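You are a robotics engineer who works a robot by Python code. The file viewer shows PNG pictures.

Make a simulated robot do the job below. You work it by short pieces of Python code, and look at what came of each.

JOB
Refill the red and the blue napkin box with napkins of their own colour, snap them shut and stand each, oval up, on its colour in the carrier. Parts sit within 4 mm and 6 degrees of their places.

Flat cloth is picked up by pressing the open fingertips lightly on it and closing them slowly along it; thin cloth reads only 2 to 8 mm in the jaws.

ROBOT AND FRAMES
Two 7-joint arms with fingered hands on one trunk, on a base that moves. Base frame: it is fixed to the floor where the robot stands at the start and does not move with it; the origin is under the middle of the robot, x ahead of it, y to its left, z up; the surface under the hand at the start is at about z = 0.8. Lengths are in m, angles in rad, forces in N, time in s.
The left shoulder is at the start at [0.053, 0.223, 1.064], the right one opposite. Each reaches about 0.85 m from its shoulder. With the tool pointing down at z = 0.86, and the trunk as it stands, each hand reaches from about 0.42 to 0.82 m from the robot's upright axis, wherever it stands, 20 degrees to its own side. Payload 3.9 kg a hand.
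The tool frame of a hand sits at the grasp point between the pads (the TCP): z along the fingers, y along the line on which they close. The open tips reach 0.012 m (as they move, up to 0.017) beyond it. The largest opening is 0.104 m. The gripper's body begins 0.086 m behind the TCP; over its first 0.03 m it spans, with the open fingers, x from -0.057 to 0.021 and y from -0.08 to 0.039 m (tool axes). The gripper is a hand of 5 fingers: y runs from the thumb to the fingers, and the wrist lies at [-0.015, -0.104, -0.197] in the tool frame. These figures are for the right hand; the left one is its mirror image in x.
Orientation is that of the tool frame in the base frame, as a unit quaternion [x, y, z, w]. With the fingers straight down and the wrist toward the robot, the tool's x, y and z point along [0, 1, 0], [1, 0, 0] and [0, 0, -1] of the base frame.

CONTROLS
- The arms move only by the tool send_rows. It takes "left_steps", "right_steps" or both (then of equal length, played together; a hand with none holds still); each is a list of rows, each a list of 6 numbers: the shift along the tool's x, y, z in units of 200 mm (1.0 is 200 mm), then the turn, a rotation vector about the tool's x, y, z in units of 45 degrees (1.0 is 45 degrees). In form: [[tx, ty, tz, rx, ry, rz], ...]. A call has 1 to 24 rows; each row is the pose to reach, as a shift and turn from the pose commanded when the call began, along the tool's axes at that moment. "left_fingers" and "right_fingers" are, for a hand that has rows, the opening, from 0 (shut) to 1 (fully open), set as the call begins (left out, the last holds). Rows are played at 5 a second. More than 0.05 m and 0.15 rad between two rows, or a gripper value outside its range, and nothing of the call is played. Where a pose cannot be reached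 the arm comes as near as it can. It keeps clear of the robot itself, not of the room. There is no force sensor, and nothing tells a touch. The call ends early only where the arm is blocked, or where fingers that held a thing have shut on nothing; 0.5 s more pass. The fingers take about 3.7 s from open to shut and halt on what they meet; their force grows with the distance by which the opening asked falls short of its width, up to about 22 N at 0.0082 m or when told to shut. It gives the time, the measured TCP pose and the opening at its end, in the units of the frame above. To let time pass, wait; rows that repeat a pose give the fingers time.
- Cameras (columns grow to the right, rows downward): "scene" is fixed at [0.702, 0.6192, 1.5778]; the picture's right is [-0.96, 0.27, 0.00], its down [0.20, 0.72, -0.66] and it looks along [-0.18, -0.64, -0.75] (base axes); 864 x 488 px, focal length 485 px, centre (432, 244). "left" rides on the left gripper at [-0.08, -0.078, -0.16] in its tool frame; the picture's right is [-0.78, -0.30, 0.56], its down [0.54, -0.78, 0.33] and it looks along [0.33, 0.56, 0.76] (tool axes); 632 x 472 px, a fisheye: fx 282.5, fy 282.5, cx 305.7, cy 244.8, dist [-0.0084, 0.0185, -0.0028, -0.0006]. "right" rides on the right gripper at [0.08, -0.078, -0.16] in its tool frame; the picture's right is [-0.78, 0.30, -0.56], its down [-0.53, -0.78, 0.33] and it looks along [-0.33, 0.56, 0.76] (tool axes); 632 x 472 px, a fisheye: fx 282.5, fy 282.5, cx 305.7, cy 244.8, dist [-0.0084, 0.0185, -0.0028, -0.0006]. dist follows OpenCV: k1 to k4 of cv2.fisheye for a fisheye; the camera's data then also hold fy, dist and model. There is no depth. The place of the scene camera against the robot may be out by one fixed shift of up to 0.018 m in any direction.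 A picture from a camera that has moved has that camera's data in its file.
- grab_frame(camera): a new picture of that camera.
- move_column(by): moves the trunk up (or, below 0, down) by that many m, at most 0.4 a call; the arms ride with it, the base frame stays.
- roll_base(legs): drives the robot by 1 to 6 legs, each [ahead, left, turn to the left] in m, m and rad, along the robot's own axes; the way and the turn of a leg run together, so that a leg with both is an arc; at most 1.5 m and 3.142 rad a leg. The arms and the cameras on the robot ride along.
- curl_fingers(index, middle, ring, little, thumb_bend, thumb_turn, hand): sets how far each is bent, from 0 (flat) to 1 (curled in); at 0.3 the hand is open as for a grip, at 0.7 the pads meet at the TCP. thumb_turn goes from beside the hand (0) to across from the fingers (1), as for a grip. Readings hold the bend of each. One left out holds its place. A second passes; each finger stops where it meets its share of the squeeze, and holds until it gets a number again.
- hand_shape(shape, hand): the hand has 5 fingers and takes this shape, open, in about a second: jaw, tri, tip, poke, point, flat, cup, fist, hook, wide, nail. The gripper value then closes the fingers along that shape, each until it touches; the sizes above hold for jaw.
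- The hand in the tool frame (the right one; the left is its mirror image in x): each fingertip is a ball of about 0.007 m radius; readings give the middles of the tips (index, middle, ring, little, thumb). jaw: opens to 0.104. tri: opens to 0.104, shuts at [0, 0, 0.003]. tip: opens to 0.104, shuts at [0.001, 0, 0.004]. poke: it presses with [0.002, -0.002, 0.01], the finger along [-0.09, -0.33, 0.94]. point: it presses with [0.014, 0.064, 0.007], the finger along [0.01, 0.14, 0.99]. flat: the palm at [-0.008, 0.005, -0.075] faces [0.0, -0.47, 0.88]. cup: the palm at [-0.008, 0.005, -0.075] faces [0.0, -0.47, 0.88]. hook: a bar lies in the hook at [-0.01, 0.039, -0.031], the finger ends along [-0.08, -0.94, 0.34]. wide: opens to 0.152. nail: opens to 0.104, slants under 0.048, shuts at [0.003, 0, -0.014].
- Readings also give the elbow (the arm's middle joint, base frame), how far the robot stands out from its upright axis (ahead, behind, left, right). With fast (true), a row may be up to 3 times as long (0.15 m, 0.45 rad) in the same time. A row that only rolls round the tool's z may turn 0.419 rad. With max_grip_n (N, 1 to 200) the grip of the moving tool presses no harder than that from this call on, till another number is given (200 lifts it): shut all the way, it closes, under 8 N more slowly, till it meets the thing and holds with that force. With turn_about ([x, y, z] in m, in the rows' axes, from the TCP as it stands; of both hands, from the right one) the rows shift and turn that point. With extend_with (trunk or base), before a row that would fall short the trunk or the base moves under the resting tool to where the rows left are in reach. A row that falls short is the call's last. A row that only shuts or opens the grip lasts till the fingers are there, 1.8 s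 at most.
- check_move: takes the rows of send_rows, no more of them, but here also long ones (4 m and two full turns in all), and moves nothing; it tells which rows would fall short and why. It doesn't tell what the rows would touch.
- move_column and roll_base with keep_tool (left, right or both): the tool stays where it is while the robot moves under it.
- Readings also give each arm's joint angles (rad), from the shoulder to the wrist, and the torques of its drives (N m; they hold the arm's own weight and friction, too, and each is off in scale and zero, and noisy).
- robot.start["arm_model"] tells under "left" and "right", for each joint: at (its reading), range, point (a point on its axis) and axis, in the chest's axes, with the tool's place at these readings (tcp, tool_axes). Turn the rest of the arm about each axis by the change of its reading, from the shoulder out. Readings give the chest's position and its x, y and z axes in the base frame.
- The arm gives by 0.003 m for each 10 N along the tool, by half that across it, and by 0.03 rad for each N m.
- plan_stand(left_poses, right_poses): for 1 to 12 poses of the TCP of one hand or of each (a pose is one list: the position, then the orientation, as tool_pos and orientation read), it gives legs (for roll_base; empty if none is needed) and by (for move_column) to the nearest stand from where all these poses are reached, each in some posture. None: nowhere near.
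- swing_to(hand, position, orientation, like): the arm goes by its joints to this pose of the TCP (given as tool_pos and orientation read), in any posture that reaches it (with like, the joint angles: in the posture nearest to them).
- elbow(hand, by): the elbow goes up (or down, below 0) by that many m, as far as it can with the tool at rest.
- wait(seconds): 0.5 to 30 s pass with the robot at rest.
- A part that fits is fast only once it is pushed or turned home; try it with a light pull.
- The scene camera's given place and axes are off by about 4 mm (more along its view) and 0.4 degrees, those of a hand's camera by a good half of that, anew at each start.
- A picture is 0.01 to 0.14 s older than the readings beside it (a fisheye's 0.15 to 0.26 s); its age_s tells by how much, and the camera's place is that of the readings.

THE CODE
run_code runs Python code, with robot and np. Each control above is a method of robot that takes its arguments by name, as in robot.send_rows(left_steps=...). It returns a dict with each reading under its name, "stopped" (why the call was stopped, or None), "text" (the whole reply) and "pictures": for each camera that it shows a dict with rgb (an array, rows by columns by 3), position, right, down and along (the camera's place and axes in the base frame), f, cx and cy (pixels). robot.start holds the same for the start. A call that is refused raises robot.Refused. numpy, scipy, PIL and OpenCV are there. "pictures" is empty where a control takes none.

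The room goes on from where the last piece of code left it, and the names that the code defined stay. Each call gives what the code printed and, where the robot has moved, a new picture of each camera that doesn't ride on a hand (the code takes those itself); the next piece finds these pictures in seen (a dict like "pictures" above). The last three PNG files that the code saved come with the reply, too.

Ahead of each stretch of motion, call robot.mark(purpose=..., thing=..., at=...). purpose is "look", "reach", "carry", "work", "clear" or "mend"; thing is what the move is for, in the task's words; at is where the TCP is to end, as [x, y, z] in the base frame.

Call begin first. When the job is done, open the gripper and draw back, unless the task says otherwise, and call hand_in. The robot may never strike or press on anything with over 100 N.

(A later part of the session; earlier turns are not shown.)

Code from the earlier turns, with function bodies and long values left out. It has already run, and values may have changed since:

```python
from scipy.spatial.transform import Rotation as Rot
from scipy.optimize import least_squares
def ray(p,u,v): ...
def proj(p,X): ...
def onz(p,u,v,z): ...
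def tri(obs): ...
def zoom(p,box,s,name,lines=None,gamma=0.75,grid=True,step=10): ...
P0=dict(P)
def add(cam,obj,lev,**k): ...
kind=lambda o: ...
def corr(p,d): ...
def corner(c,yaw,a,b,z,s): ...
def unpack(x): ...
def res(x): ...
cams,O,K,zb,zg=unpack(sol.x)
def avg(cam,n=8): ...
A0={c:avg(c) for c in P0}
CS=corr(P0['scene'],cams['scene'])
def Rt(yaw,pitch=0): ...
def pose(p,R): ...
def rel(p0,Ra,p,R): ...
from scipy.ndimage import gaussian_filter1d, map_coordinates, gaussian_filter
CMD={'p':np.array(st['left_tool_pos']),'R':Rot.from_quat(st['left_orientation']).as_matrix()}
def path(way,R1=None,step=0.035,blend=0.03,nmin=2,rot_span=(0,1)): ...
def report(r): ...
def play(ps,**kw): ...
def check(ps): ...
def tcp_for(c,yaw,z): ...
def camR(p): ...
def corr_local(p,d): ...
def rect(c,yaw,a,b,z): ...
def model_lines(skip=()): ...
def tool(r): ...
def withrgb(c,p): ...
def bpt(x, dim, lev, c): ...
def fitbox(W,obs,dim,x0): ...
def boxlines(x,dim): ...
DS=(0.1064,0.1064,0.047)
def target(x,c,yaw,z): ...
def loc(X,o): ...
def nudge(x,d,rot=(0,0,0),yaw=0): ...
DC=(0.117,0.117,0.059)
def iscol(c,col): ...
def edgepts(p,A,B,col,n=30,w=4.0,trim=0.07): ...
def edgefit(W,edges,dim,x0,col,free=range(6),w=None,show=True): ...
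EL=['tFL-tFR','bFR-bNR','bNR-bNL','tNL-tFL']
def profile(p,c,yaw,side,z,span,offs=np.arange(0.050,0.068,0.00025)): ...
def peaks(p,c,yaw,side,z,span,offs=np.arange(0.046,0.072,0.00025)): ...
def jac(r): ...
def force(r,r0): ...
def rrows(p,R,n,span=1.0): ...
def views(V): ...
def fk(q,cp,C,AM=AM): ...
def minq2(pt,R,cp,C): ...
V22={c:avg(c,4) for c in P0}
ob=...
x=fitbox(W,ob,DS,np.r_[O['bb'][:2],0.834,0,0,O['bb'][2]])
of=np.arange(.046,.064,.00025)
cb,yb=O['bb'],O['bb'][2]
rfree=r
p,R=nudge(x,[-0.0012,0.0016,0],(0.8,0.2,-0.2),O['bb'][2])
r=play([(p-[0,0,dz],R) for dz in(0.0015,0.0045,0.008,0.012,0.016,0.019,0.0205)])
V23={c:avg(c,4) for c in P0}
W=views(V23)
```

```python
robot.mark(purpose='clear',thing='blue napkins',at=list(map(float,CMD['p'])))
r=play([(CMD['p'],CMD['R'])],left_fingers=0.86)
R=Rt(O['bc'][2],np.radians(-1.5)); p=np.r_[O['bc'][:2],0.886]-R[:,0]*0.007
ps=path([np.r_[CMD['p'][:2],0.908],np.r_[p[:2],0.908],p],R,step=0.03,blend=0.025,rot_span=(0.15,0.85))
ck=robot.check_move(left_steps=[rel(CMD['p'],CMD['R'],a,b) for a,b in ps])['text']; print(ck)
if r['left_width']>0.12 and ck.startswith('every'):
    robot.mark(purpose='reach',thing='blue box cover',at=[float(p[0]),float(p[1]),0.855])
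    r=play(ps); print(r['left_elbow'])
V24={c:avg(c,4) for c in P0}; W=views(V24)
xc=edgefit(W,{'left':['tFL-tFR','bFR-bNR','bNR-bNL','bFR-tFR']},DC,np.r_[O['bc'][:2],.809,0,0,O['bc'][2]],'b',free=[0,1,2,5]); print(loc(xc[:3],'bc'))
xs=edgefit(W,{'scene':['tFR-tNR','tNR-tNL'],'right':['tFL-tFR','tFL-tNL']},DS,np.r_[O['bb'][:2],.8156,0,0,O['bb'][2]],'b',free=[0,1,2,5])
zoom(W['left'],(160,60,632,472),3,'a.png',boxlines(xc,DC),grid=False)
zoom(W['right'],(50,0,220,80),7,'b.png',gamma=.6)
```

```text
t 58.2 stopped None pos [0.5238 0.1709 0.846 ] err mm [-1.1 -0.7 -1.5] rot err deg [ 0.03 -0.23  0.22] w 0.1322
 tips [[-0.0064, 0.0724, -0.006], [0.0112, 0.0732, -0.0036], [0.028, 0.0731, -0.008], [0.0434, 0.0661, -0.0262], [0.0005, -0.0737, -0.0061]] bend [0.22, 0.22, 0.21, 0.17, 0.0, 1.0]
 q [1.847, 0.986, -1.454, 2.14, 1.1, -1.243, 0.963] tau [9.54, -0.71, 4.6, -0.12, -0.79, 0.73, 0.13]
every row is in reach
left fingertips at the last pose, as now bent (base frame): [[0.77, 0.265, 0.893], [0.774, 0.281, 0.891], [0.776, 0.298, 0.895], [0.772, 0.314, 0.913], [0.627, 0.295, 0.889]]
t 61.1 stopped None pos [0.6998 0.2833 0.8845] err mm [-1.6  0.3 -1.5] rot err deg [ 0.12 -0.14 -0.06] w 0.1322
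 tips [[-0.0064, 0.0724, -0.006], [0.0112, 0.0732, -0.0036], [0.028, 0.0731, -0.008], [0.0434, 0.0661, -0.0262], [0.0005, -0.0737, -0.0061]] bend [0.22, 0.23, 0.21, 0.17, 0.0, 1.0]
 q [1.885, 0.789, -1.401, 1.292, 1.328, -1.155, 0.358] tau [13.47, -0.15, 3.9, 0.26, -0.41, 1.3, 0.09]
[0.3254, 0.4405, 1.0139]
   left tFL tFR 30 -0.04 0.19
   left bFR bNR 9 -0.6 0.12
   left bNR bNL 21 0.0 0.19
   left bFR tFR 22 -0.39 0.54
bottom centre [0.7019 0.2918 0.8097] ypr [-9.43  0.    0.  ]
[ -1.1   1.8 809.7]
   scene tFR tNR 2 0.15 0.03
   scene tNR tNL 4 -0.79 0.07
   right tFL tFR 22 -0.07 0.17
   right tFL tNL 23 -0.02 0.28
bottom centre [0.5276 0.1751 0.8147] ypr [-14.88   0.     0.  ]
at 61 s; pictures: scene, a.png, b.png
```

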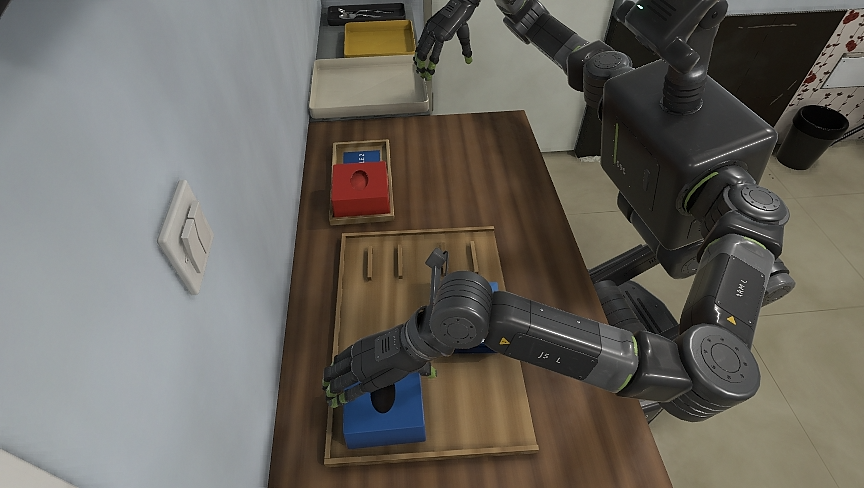

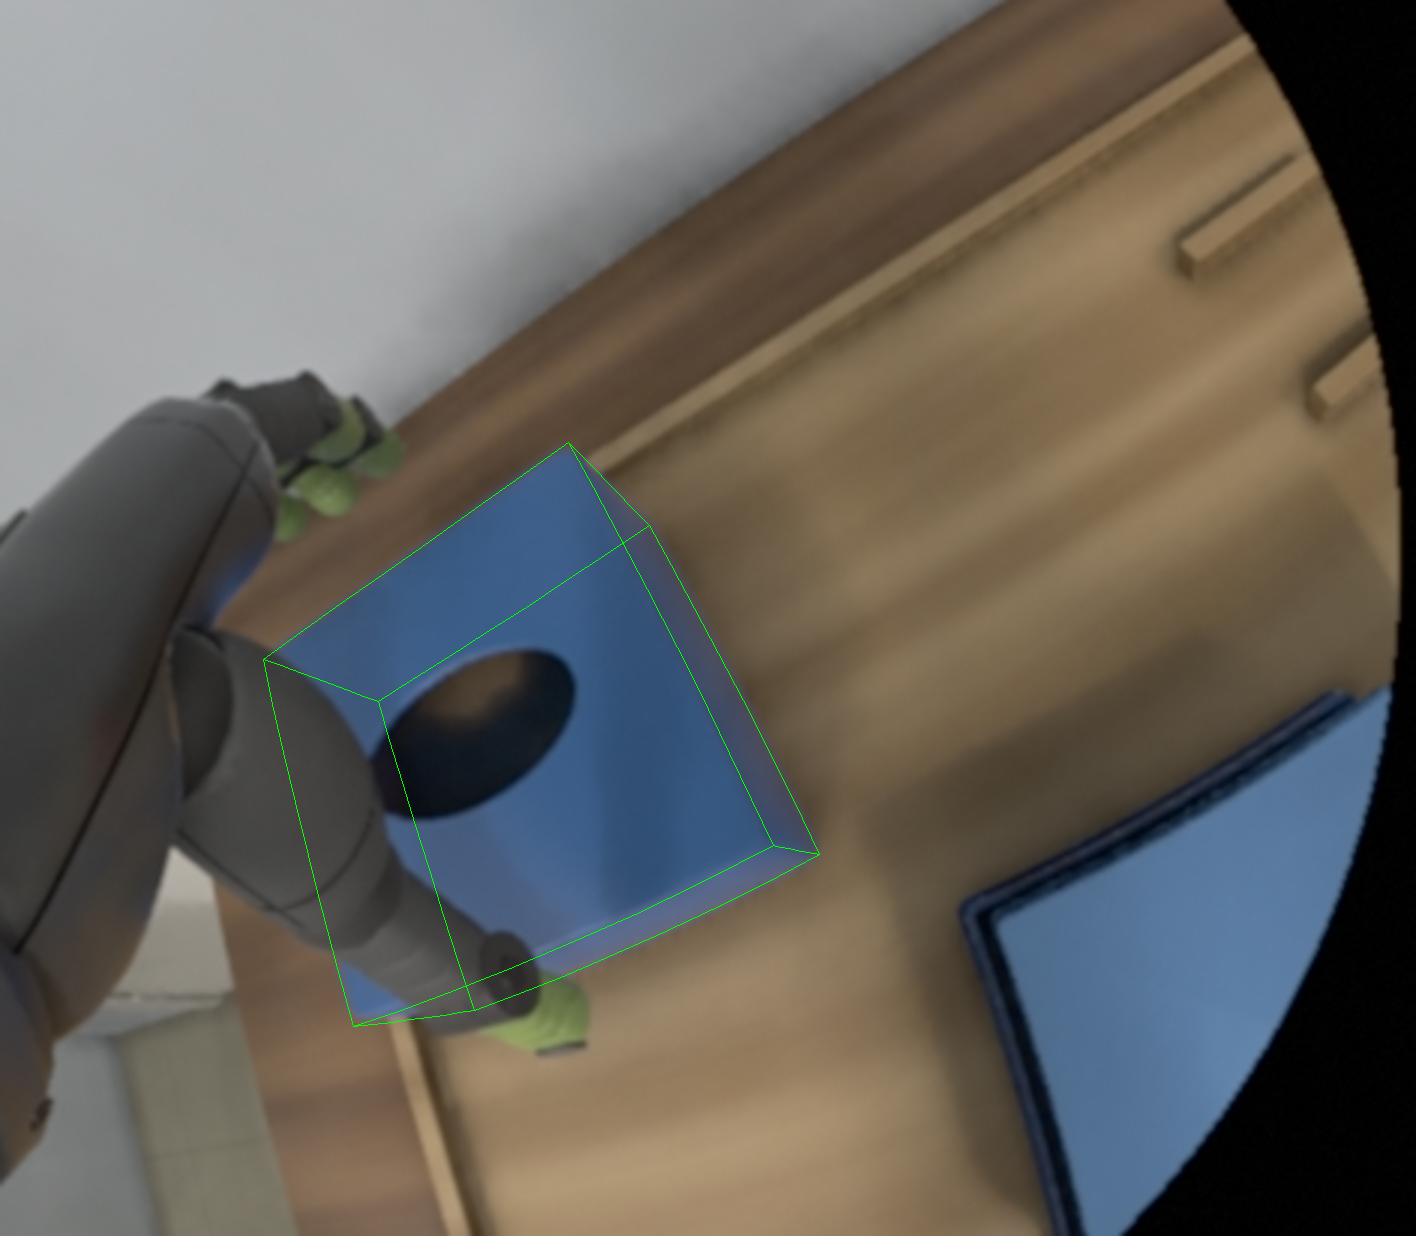

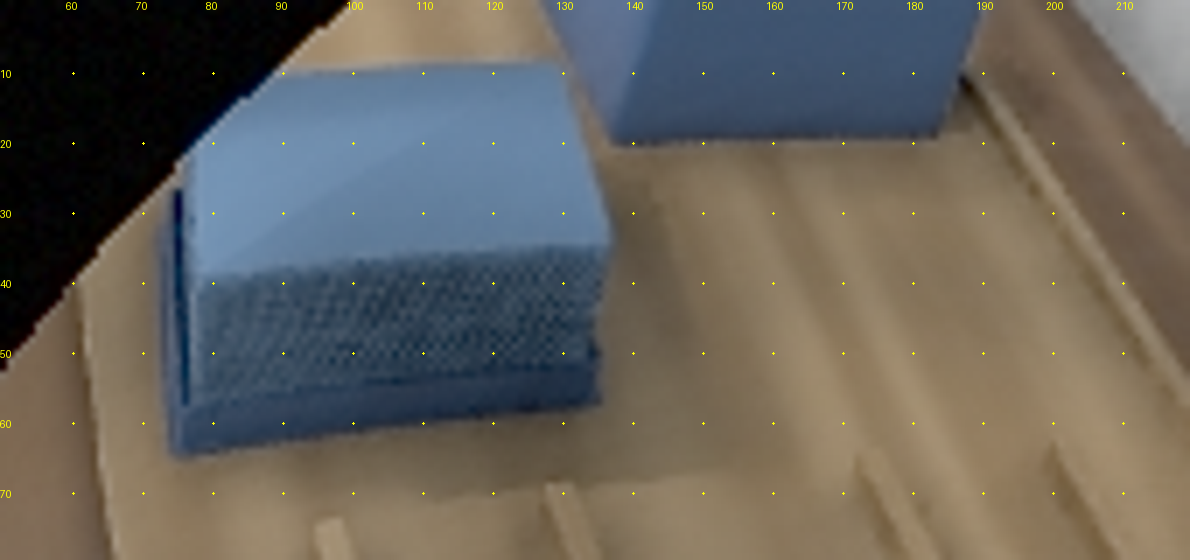

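```python
R=CMD['R']; p=CMD['p']+[0.0002,0.001,-0.029]
r=play(path([p],R,step=0.012))
r=play([(p,R)],left_fingers=0.68,max_grip_n=20)
V25={c:avg(c,3) for c in P0}; W=views(V25)
zoom(W['left'],(200,160,480,440),4,'a.png',grid=False)
```

```text
t 62.4 stopped None pos [0.7    0.2836 0.8564] err mm [-1.6 -0.4 -0.6] rot err deg [ 0.12 -0.14 -0.06] w 0.1322
 tips [[-0.0064, 0.0724, -0.006], [0.0112, 0.0732, -0.0036], [0.028, 0.0731, -0.008], [0.0434, 0.0661, -0.0262], [0.0005, -0.0737, -0.0061]] bend [0.22, 0.23, 0.21, 0.17, 0.0, 1.0]
 q [1.831, 0.799, -1.405, 1.307, 1.3, -1.107, 0.37] tau [13.23, -0.44, 4.11, 0.1, -0.37, 1.4, 0.11]
t 63.6 stopped None pos [0.7014 0.2833 0.858 ] err mm [-0.2 -0.7  1. ] rot err deg [ 0.19 -0.22 -0.06] w 0.116
 tips [[-0.0055, 0.0643, -0.0014], [0.0107, 0.0641, 0.0013], [0.0261, 0.0634, -0.0023], [0.0425, 0.0575, -0.0191], [-0.0013, -0.0642, -0.0013]] bend [0.27, 0.27, 0.27, 0.3, 0.38, 0.97]
 q [1.831, 0.799, -1.405, 1.309, 1.299, -1.105, 0.37] tau [12.79, -0.14, 3.24, -0.19, -0.16, 0.84, 0.05]
at 64 s; pictures: scene, a.png
```

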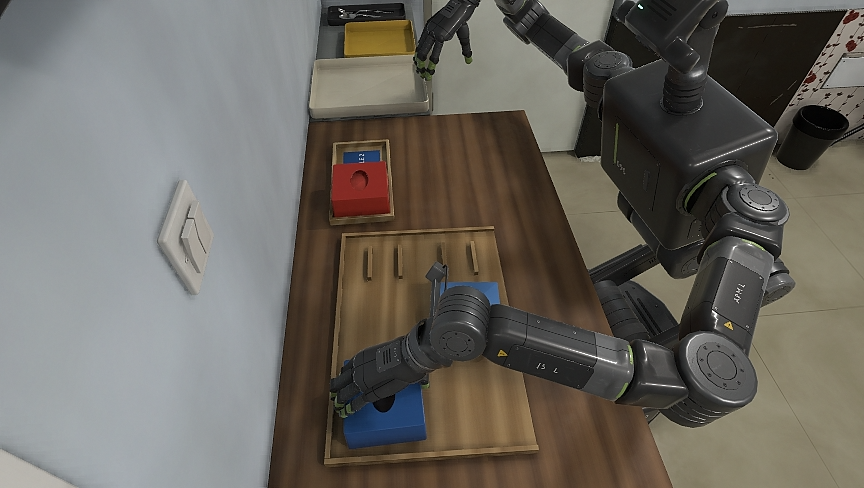

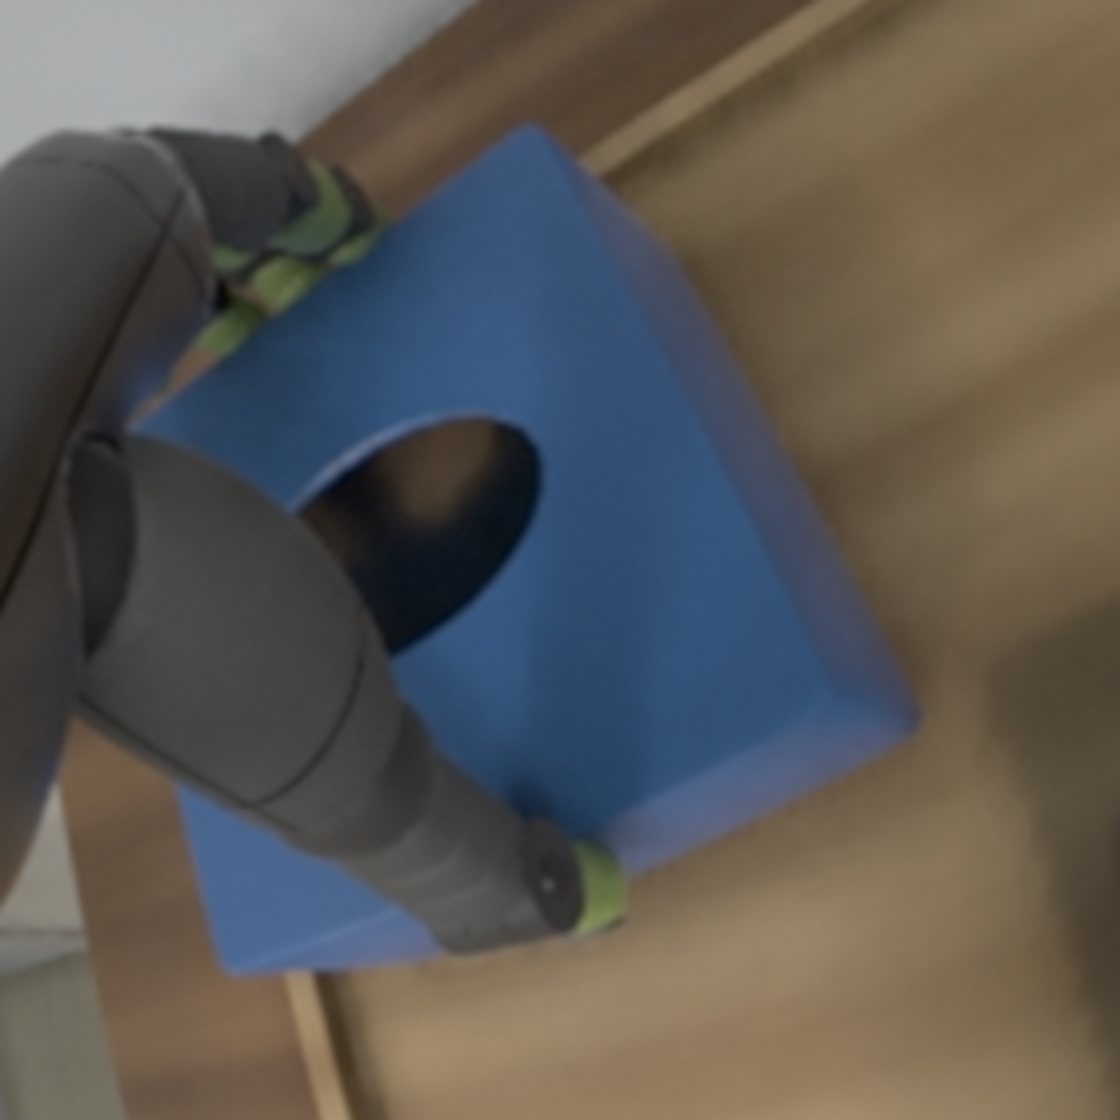

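```python
pt,_=tcp_for(O['bb'],O['bb'][2],0.86)
robot.mark(purpose='carry',thing='blue box cover',at=list(map(float,pt)))
r=play(path([CMD['p']+[0,0,0.045],CMD['p']+[-0.022,-0.016,0.078]],step=0.022))
V26={c:avg(c,4) for c in P0}; W=views(V26)
x=edgefit(W,{'left':EL+['bFR-tFR','bNL-tNL'],'scene':['bFL-bNL','tNL-tNR','tFL-tFR','bFL-tFL']},DC,np.r_[O['bc'][:2]+[-0.022,-0.016],0.8875,0,0,O['bc'][2]],'b')
zoom(W['left'],(200,160,480,440),4,'a.png',boxlines(x,DC))
zoom(W['scene'],(320,290,470,440),7,'c.png',boxlines(x,DC))
```

```text
t 65.2 stopped None pos [0.6773 0.2674 0.9325] err mm [-2.3 -0.6 -2.5] rot err deg [ 0.28 -0.15 -0.06] w 0.1151
 tips [[-0.0055, 0.0643, -0.0014], [0.0107, 0.0641, 0.0013], [0.0272, 0.0641, -0.0031], [0.0425, 0.0575, -0.0191], [-0.0007, -0.0629, -0.0005]] bend [0.27, 0.27, 0.27, 0.3, 0.38, 0.97]
 q [1.969, 0.799, -1.379, 1.37, 1.344, -1.264, 0.417] tau [13.97, -1.47, 4.72, -0.35, -0.26, 1.18, 0.01]
   left tFL tFR 2 -1.69 0.54
   left bFR bNR 4 -0.59 0.05
   left bNR bNL 16 -0.15 0.05
   left bFR tFR 30 -0.19 0.13
   left bNL tNL 30 0.91 0.58
   scene bFL bNL 30 -0.01 0.08
   scene tNL tNR 15 0.11 0.23
   scene tFL tFR 6 0.64 0.2
   scene bFL tFL 30 0.49 0.32
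bottom centre [0.6802 0.2748 0.8852] ypr [-9.37  0.4  -0.22]
at 65 s; pictures: scene, a.png, c.png
```

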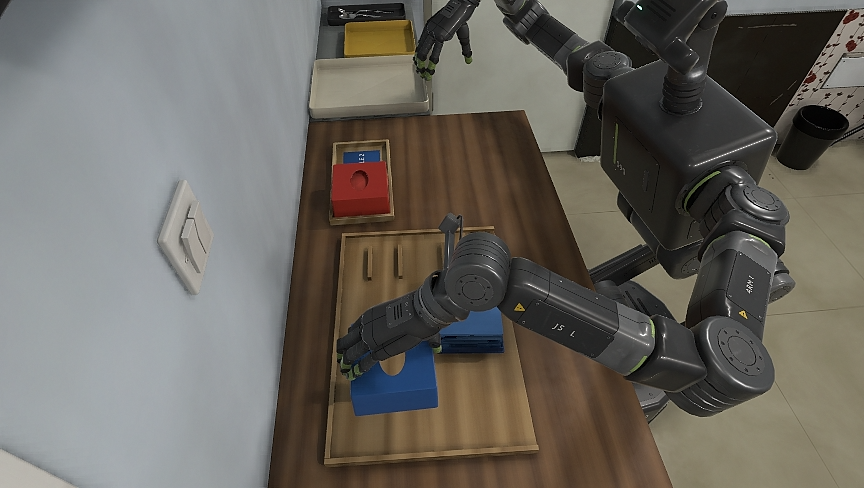

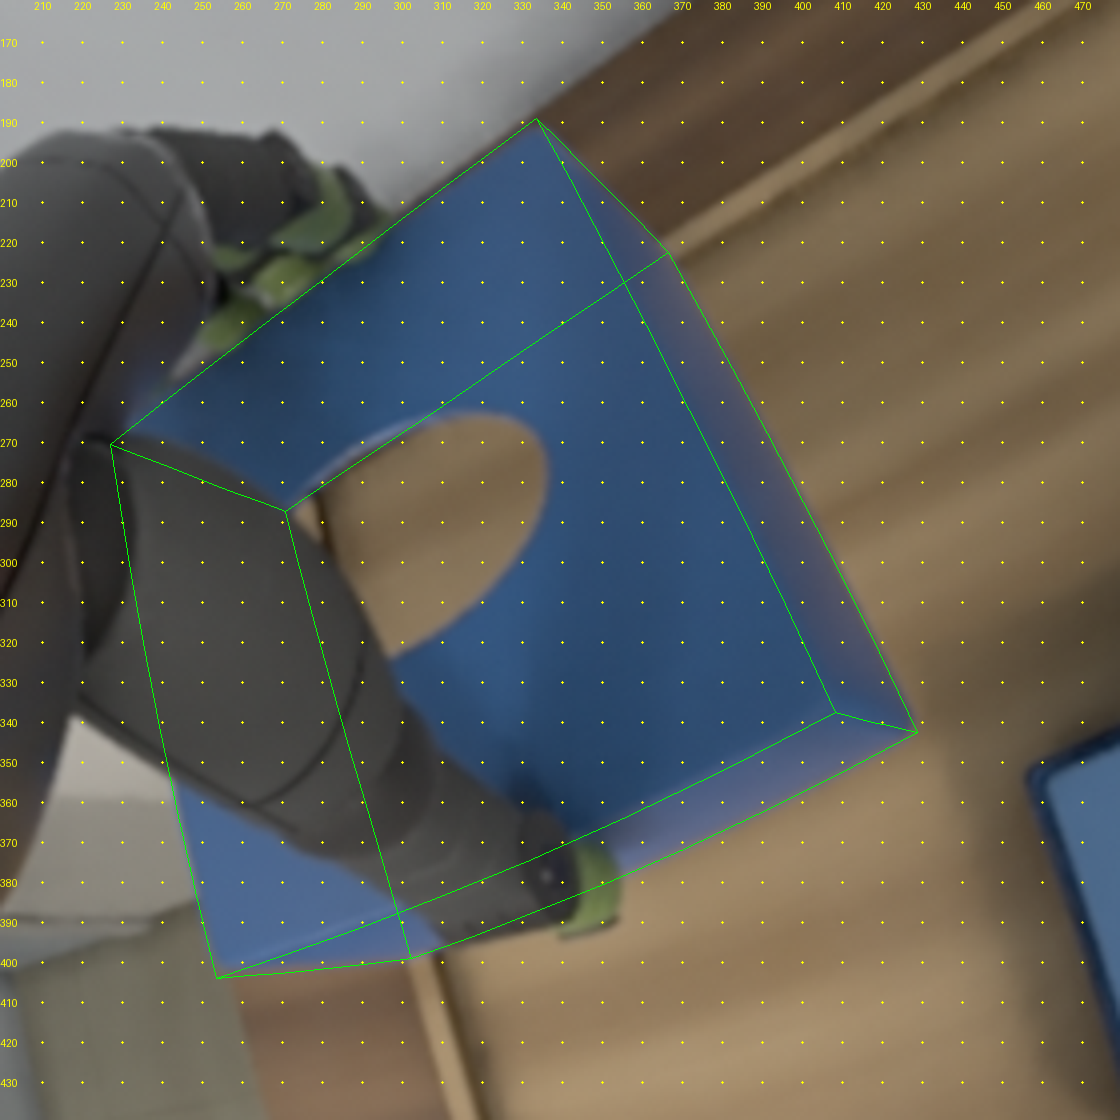

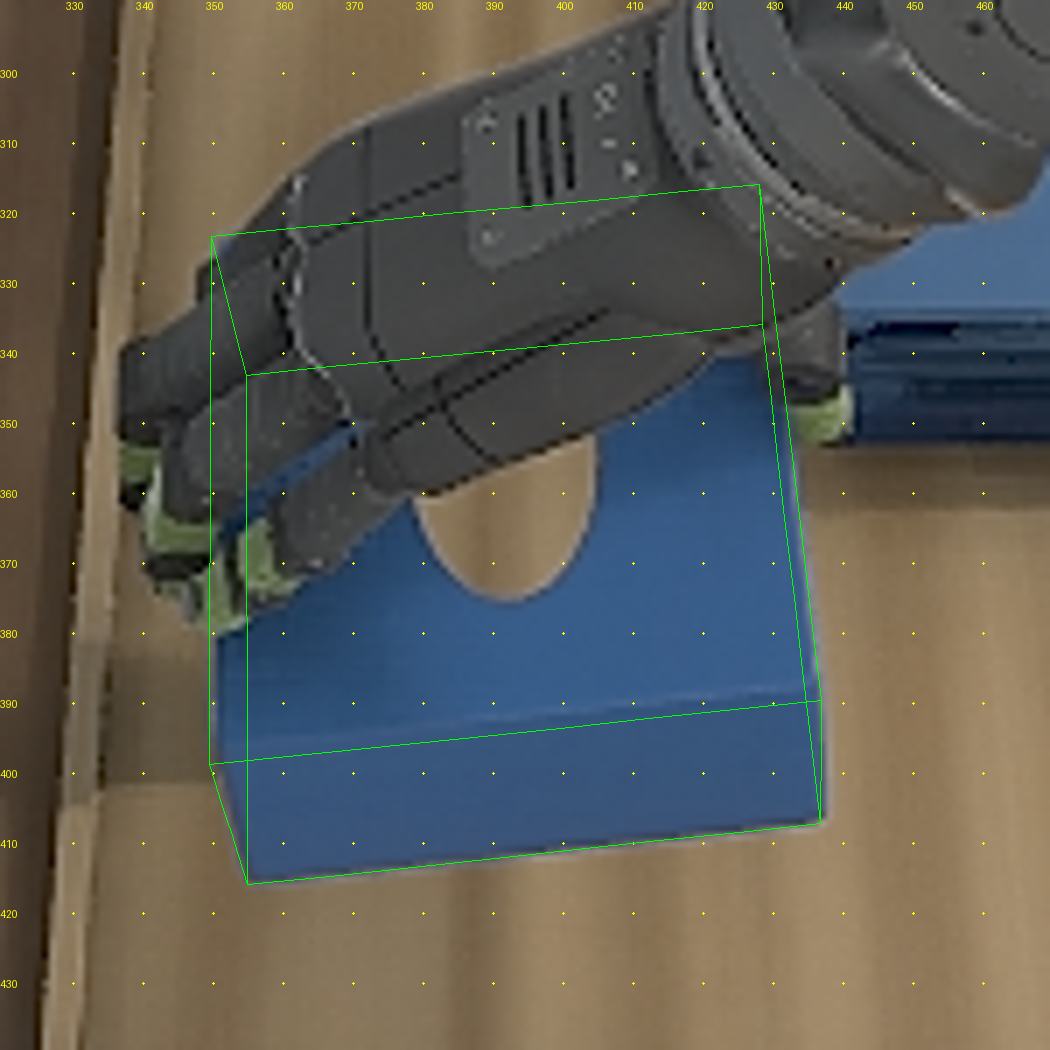

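```python
ob={'left':dict(tFR=(333.3,189.5),tNR=(408,335),tNL=(255,403.5),bNR=(429,341.5),bFR=(366,222)),
'scene':dict(tFL=(350,396.7),tNL=(437,387.5),bFL=(354.7,416),bNL=(437.3,407))}
x=fitbox(W,ob,DC,x)
p,R=target(x,np.array([0.5278,0.1762]),np.radians(-14.8),0.869); print(p)
r=play(path([p+[0.005,0.003,0.02],p],R,step=0.028,blend=0.02,rot_span=(0,0.8)))
V27={c:avg(c,4) for c in P0}; W=views(V27)
zoom(W['left'],(220,170,480,430),5,'a.png',gamma=.6)
zoom(W['right'],(50,0,170,80),9,'b.png',gamma=.6)
zoom(W['scene'],(410,240,530,365),9,'c.png',gamma=.6)
```

```text
bottom centre [0.6805 0.2747 0.8851] yaw,pitch,roll [-8.84  0.49  0.09] rms 0.76
[ 0.1 -0.7  1.2  0.3 -0.8  0.4  0.2 -0.4 -0.   0.3 -0.6  2.1 -0.2  1.4  0.3  0.2 -0.5 -0.4]
[0.5258 0.1698 0.9189]
t 67.4 stopped None pos [0.5266 0.1685 0.9169] err mm [ 0.8 -1.3 -2. ] rot err deg [ 0.01 -0.15  0.35] w 0.1141
 tips [[-0.0071, 0.0651, -0.001], [0.0107, 0.0641, 0.0013], [0.0272, 0.0641, -0.0031], [0.0425, 0.0575, -0.0191], [-0.0003, -0.0631, -0.0011]] bend [0.27, 0.27, 0.27, 0.3, 0.38, 0.97]
 q [2.0, 0.93, -1.386, 2.054, 1.299, -1.368, 0.887] tau [10.25, -0.78, 4.02, -1.17, -0.78, 1.06, 0.02]
at 67 s; pictures: scene, a.png, b.png, c.png
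```

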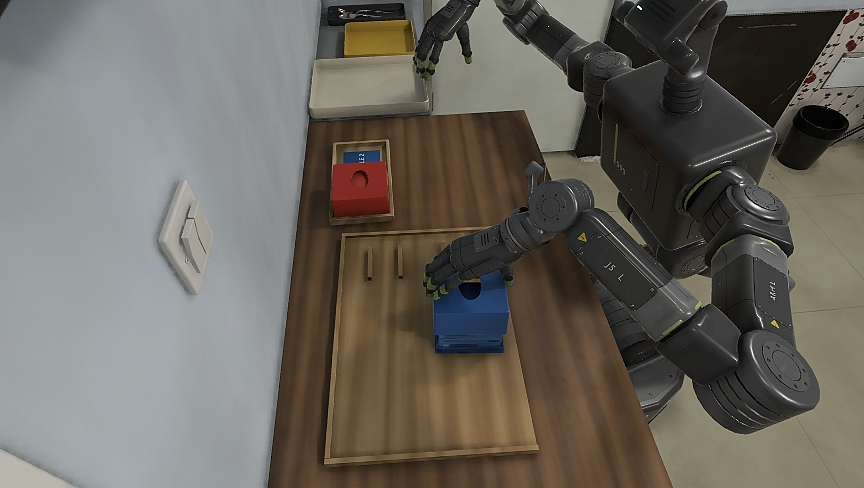

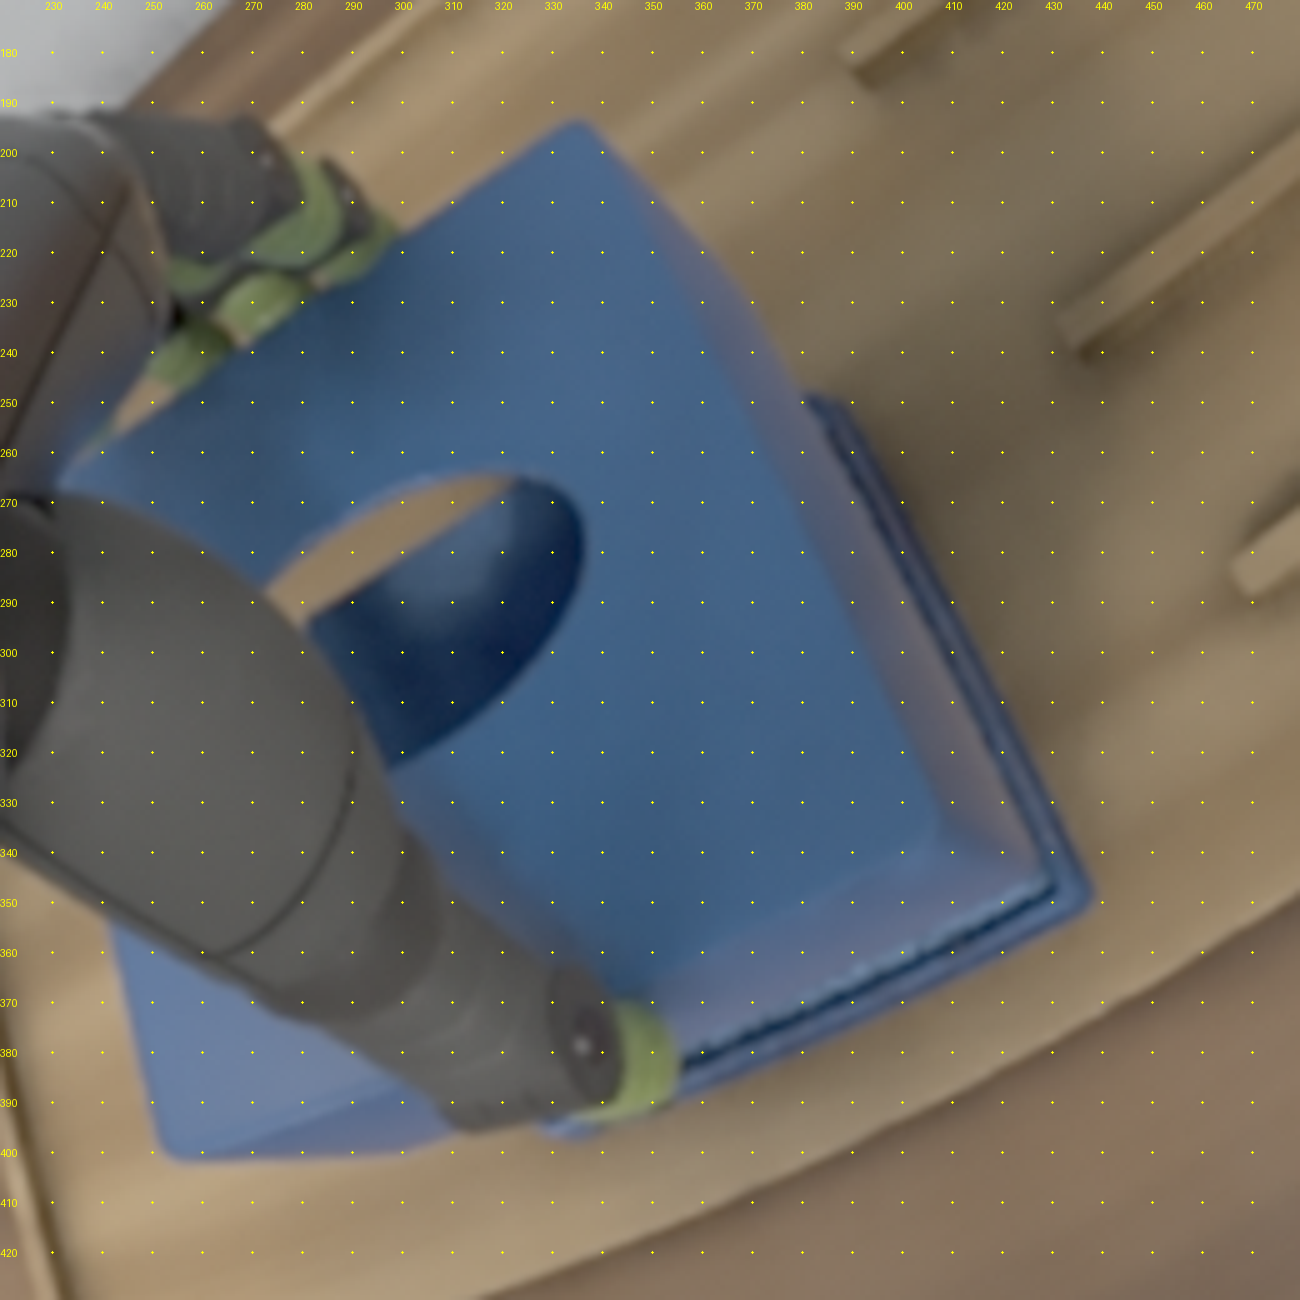

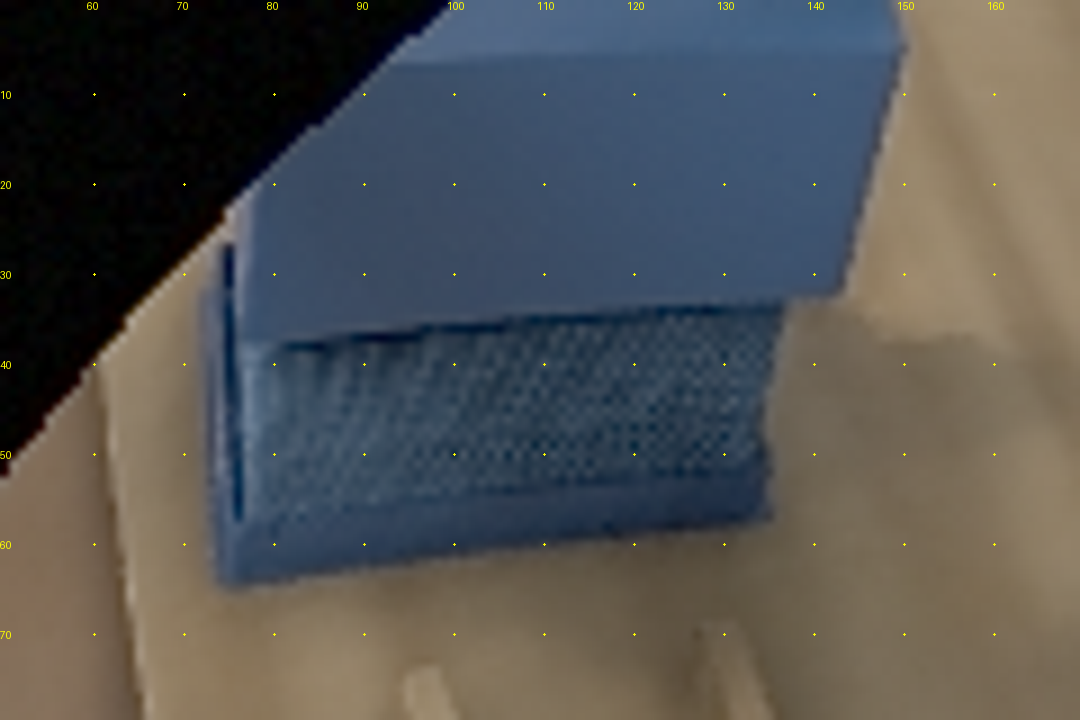

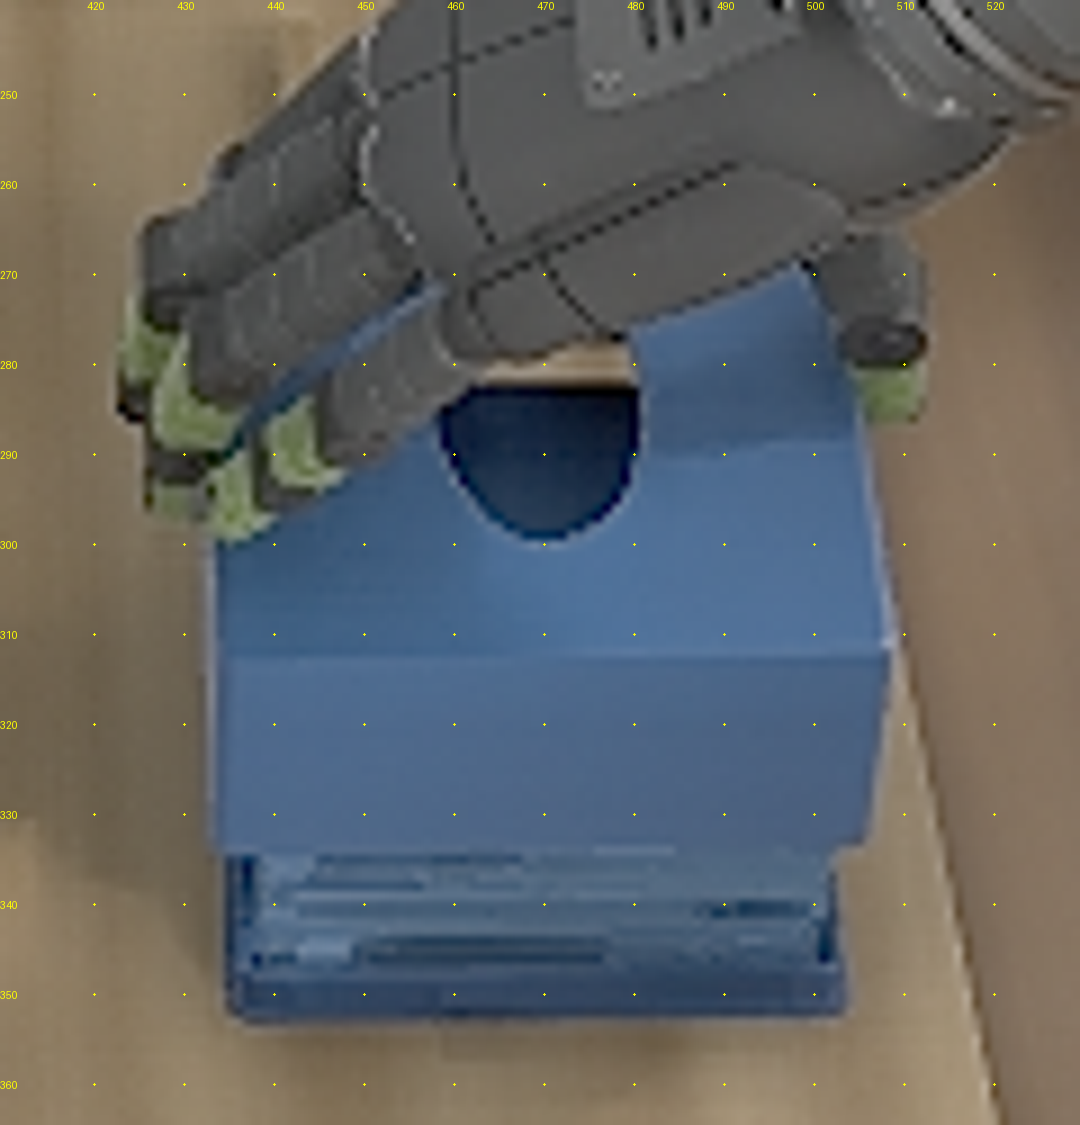

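```python
ob={'left':dict(tFR=(335.5,192),tNR=(407.5,338),tNL=(252,403)),
'right':dict(tFR=(150.3,4.3),bFR=(143.3,32.2),bNR=(76.3,37.7)),
'scene':dict(tFL=(433,312.5),tNL=(509,311.7),bFL=(433,334.3),bNL=(505.5,333.3))}
x=fitbox(W,ob,DC,np.r_[O['bb'][:2],0.869,0,0,O['bb'][2]]); print(loc(x[:3],'bb'))
of=np.arange(.048,.068,.00025)
def gaps(W,x,foot=True):
    for cam,side,sps in(('left','R',[(-.05,-.02),(.02,.05)]),('left','N',[(-.05,-.03),(-.02,0),(.05,.055)]),('scene','L',[(-.05,-.02),(.02,.05)]),('right','R',[(-.05,-.02),(.02,.05)]),('right','N',[(-.05,-.01)])):
        for nm,z in(('cover',x[2]),('foot',.8105)):
            print(cam,side,nm,[peaks(W[cam],cb,yb,side,z,s,of) for s in sps])
    print('top scene L',[peaks(W['scene'],cb,yb,'L',x[2]+.059,s,of) for s in[(-.05,-.02),(.02,.05)]],'N',peaks(W['scene'],cb,yb,'N',x[2]+.059,(.02,.05),of),'right R',[peaks(W['right'],cb,yb,'R',x[2]+.059,s,of) for s in[(-.02,0),(.02,.05)]])
gaps(W,x)
print('foot',[loc(onz(W['left'],*uv,.8105),'bb') for uv in[(439.5,350),(334,398),(389,250)]],[loc(onz(W['scene'],*uv,.8105),'bb') for uv in[(435,353.3),(503.5,352.6)]],[loc(onz(W['right'],*uv,.8105),'bb') for uv in[(73.8,65.5),(135.4,57.2)]])
```

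```text
bottom centre [0.5304 0.1763 0.8689] yaw,pitch,roll [-15.3   -0.18   1.35] rms 1.04
[-0.2 -2.8  1.4 -0.3 -1.1 -0.  -0.5 -0.  -1.4  0.2 -0.2  0.   0.5  1.4  0.2  2.1  0.3  0.1 -0.7  1.1]
[  2.1   0.1 868.9]
left R cover [[(49.0, 2.3), (59.5, 6.4), (61.3, 2.9), (63.0, 3.3), (64.8, 4.4)], [(49.0, 1.4), (59.3, 2.6), (61.5, 0.8), (65.0, 0.8)]]
left R foot [[(51.3, 4.9), (53.5, 2.6), (55.8, 3.3), (58.0, 4.4)], [(51.3, 5.4), (54.0, 2.2), (56.3, 2.2), (58.5, 1.9)]]
left N cover [[(60.0, 12.0), (62.3, 7.7), (64.3, 3.3), (66.0, 5.5)], [(59.8, 10.1), (62.0, 7.4), (64.3, 3.1), (66.0, 4.6)], [(57.5, 6.3)]]
left N foot [[(50.2, 3.1), (53.3, 10.4), (55.8, 7.1), (58.8, 3.5), (60.8, 5.2)], [(53.3, 9.9), (56.0, 6.2), (58.8, 2.6), (61.0, 3.9)], [(55.3, 8.4), (58.3, 4.9), (61.5, 3.1)]]
scene L cover [[(67.3, 4.5)], [(57.8, 2.9), (59.5, 2.5), (63.0, 3.2), (65.0, 6.0), (67.0, 4.4)]]
scene L foot [[(59.5, 7.6)], [(48.8, 1.2), (51.0, 3.4), (60.3, 3.9), (62.5, 1.5), (66.3, 1.0)]]
right R cover [[(62.3, 3.1), (66.5, 1.4)], [(62.3, 2.6), (66.8, 1.1)]]
right R foot [[(60.3, 3.2)], [(55.3, 0.6), (60.3, 1.9)]]
right N cover [[(53.5, 4.6), (55.5, 3.2), (57.5, 9.6), (60.0, 3.1)]]
right N foot [[(48.8, 1.7), (52.5, 5.9), (55.0, 4.8), (57.8, 2.7), (60.0, 3.3)]]
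top scene L [[(54.3, 4.0)], [(53.5, 2.8)]] N [(55.0, 6.1), (57.0, 8.3)] right R [[(65.5, 1.5)], [(63.5, 0.3), (67.0, 0.5)]]
foot [array([-60.6, -57.8, 810.5]), array([-60.5,  58.9, 810.5]), array([ 55. , -58.8, 810.5])] [array([ 57.9,  59.9, 810.5]), array([-60.5,  59.9, 810.5])] [array([-59.6, -60.4, 810.5]), array([ 58.8, -58.5, 810.5])]
at 67 s; pictures: none, as the robot has not moved
```

```python
of=np.arange(.048,.068,.00025)
Ws=withrgb(CS,A0['scene'])
for o in('bc','rc'): print(o,'start top',peaks(Ws,O[o],O[o][2],'L',.8695,(-.04,.04),of),'bottom',peaks(Ws,O[o],O[o][2],'L',.8105,(-.04,.04),of))
print('now top',peaks(W['scene'],cb,yb,'L',.8674+.059,(-.04,.04),of),'bottom corners',[loc(onz(W['scene'],*uv,.8674),'bb') for uv in[(433,334.3),(505.5,333.3)]])
# outline in the hand camera, found by colour alone, fitted the same way in each picture
def blueness(p): a=p['rgb']; return a[...,2]-a[...,0]
def outline(p,x,dim,segs,sig,w=6):
    I=sig(p); out=[]
    for e,(t0,t1) in segs:
        a,b=e.split('-'); A,B=bpt(x,dim,a[0],a[1:]),bpt(x,dim,b[0],b[1:])
        for t in np.linspace(t0,t1,12):
            X=A+(B-A)*t; q,q2=proj(p,[X,X+(B-A)*.01]); d=(q2-q)/np.linalg.norm(q2-q); nn=np.array([d[1],-d[0]])
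            s=np.arange(-w,w+.01,.1); U=q+s[:,None]*nn; pr=map_coordinates(I,[U[:,1],U[:,0]],order=1)
            g=np.abs(gaussian_filter1d(pr,7,order=1,mode='nearest')); out.append((a,b,t,q+nn*s[g.argmax()],nn))
    return out
def ofit(Wd,segs,x,dim,sig=blueness):
    x=x.copy()
    for it in range(3):
        E={c:outline(Wd[c],x,dim,segs[c],sig,5 if c!='scene' else 2.5) for c in segs}
        f=lambda z:np.array([(proj(Wd[c],bpt(z,dim,a[0],a[1:])*(1-t)+t*bpt(z,dim,b[0],b[1:]))[0]-q)@n for c in E for a,b,t,q,n in E[c]])
        s=least_squares(f,x,loss='soft_l1',f_scale=.4,x_scale=.01); x=s.x
    print(x[:3],Rot.from_rotvec(x[3:]).as_euler('ZYX',degrees=True).round(2),'rms',np.sqrt(np.mean(s.fun**2)).round(2)); return x
SG=[('tFL-tFR',(.72,.93)),('tFL-tFR',(.16,.24)),('bFR-tFR',(.2,.9)),('bNL-tNL',(.15,.85)),('tNL-tFL',(.06,.28)),('bFR-bNR',(.04,.18)),('bNR-bNL',(.92,.96))]
print('on tray'); xa=ofit(views(V25),{'left':SG+[('bFR-bNR',(.3,.9)),('bNR-bNL',(.05,.45))]},xc,DC)
print('on tray'); xa=ofit(views(V25),{'left':SG},xc,DC)
print('lifted'); ofit(views(V26),{'left':SG},np.r_[0.6805,0.2747,0.8851,0,0,-.16],DC)
print('now'); xn=ofit(W,{'left':SG},x,DC); print(loc(xn[:3],'bb'))
zoom(W['left'],(220,170,480,430),5,'a.png',boxlines(xn,DC),gamma=.6)
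zoom(W['right'],(50,0,170,80),9,'b.png',boxlines(xn,DC),gamma=.6)
zoom(W['scene'],(410,240,530,365),9,'c.png',boxlines(xn,DC),gamma=.6)
```

```text
bc start top [(56.8, 1.7), (58.5, 6.1)] bottom [(57.8, 2.1), (59.5, 4.5)]
rc start top [(56.8, 2.3), (58.5, 9.1)] bottom [(51.8, 1.2), (57.5, 1.5), (59.3, 4.2), (62.0, 1.4)]
now top [(51.8, 0.6), (53.5, 1.4)] bottom corners [array([ 61.5,  56.1, 867.4]), array([-57.8,  55.5, 867.4])]
on tray
[0.7012 0.2895 0.8097] [-8.59  0.97 -0.75] rms 0.55
on tray
[0.7016 0.2895 0.8094] [-8.07  1.75 -0.2 ] rms 0.56
lifted
[0.6805 0.2747 0.8847] [-8.63  1.66  1.35] rms 0.45
now
[0.5296 0.1766 0.8673] [-14.24   1.64   2.27] rms 0.5
[  1.3   0.1 867.3]
at 67 s; pictures: a.png, b.png, c.png
```

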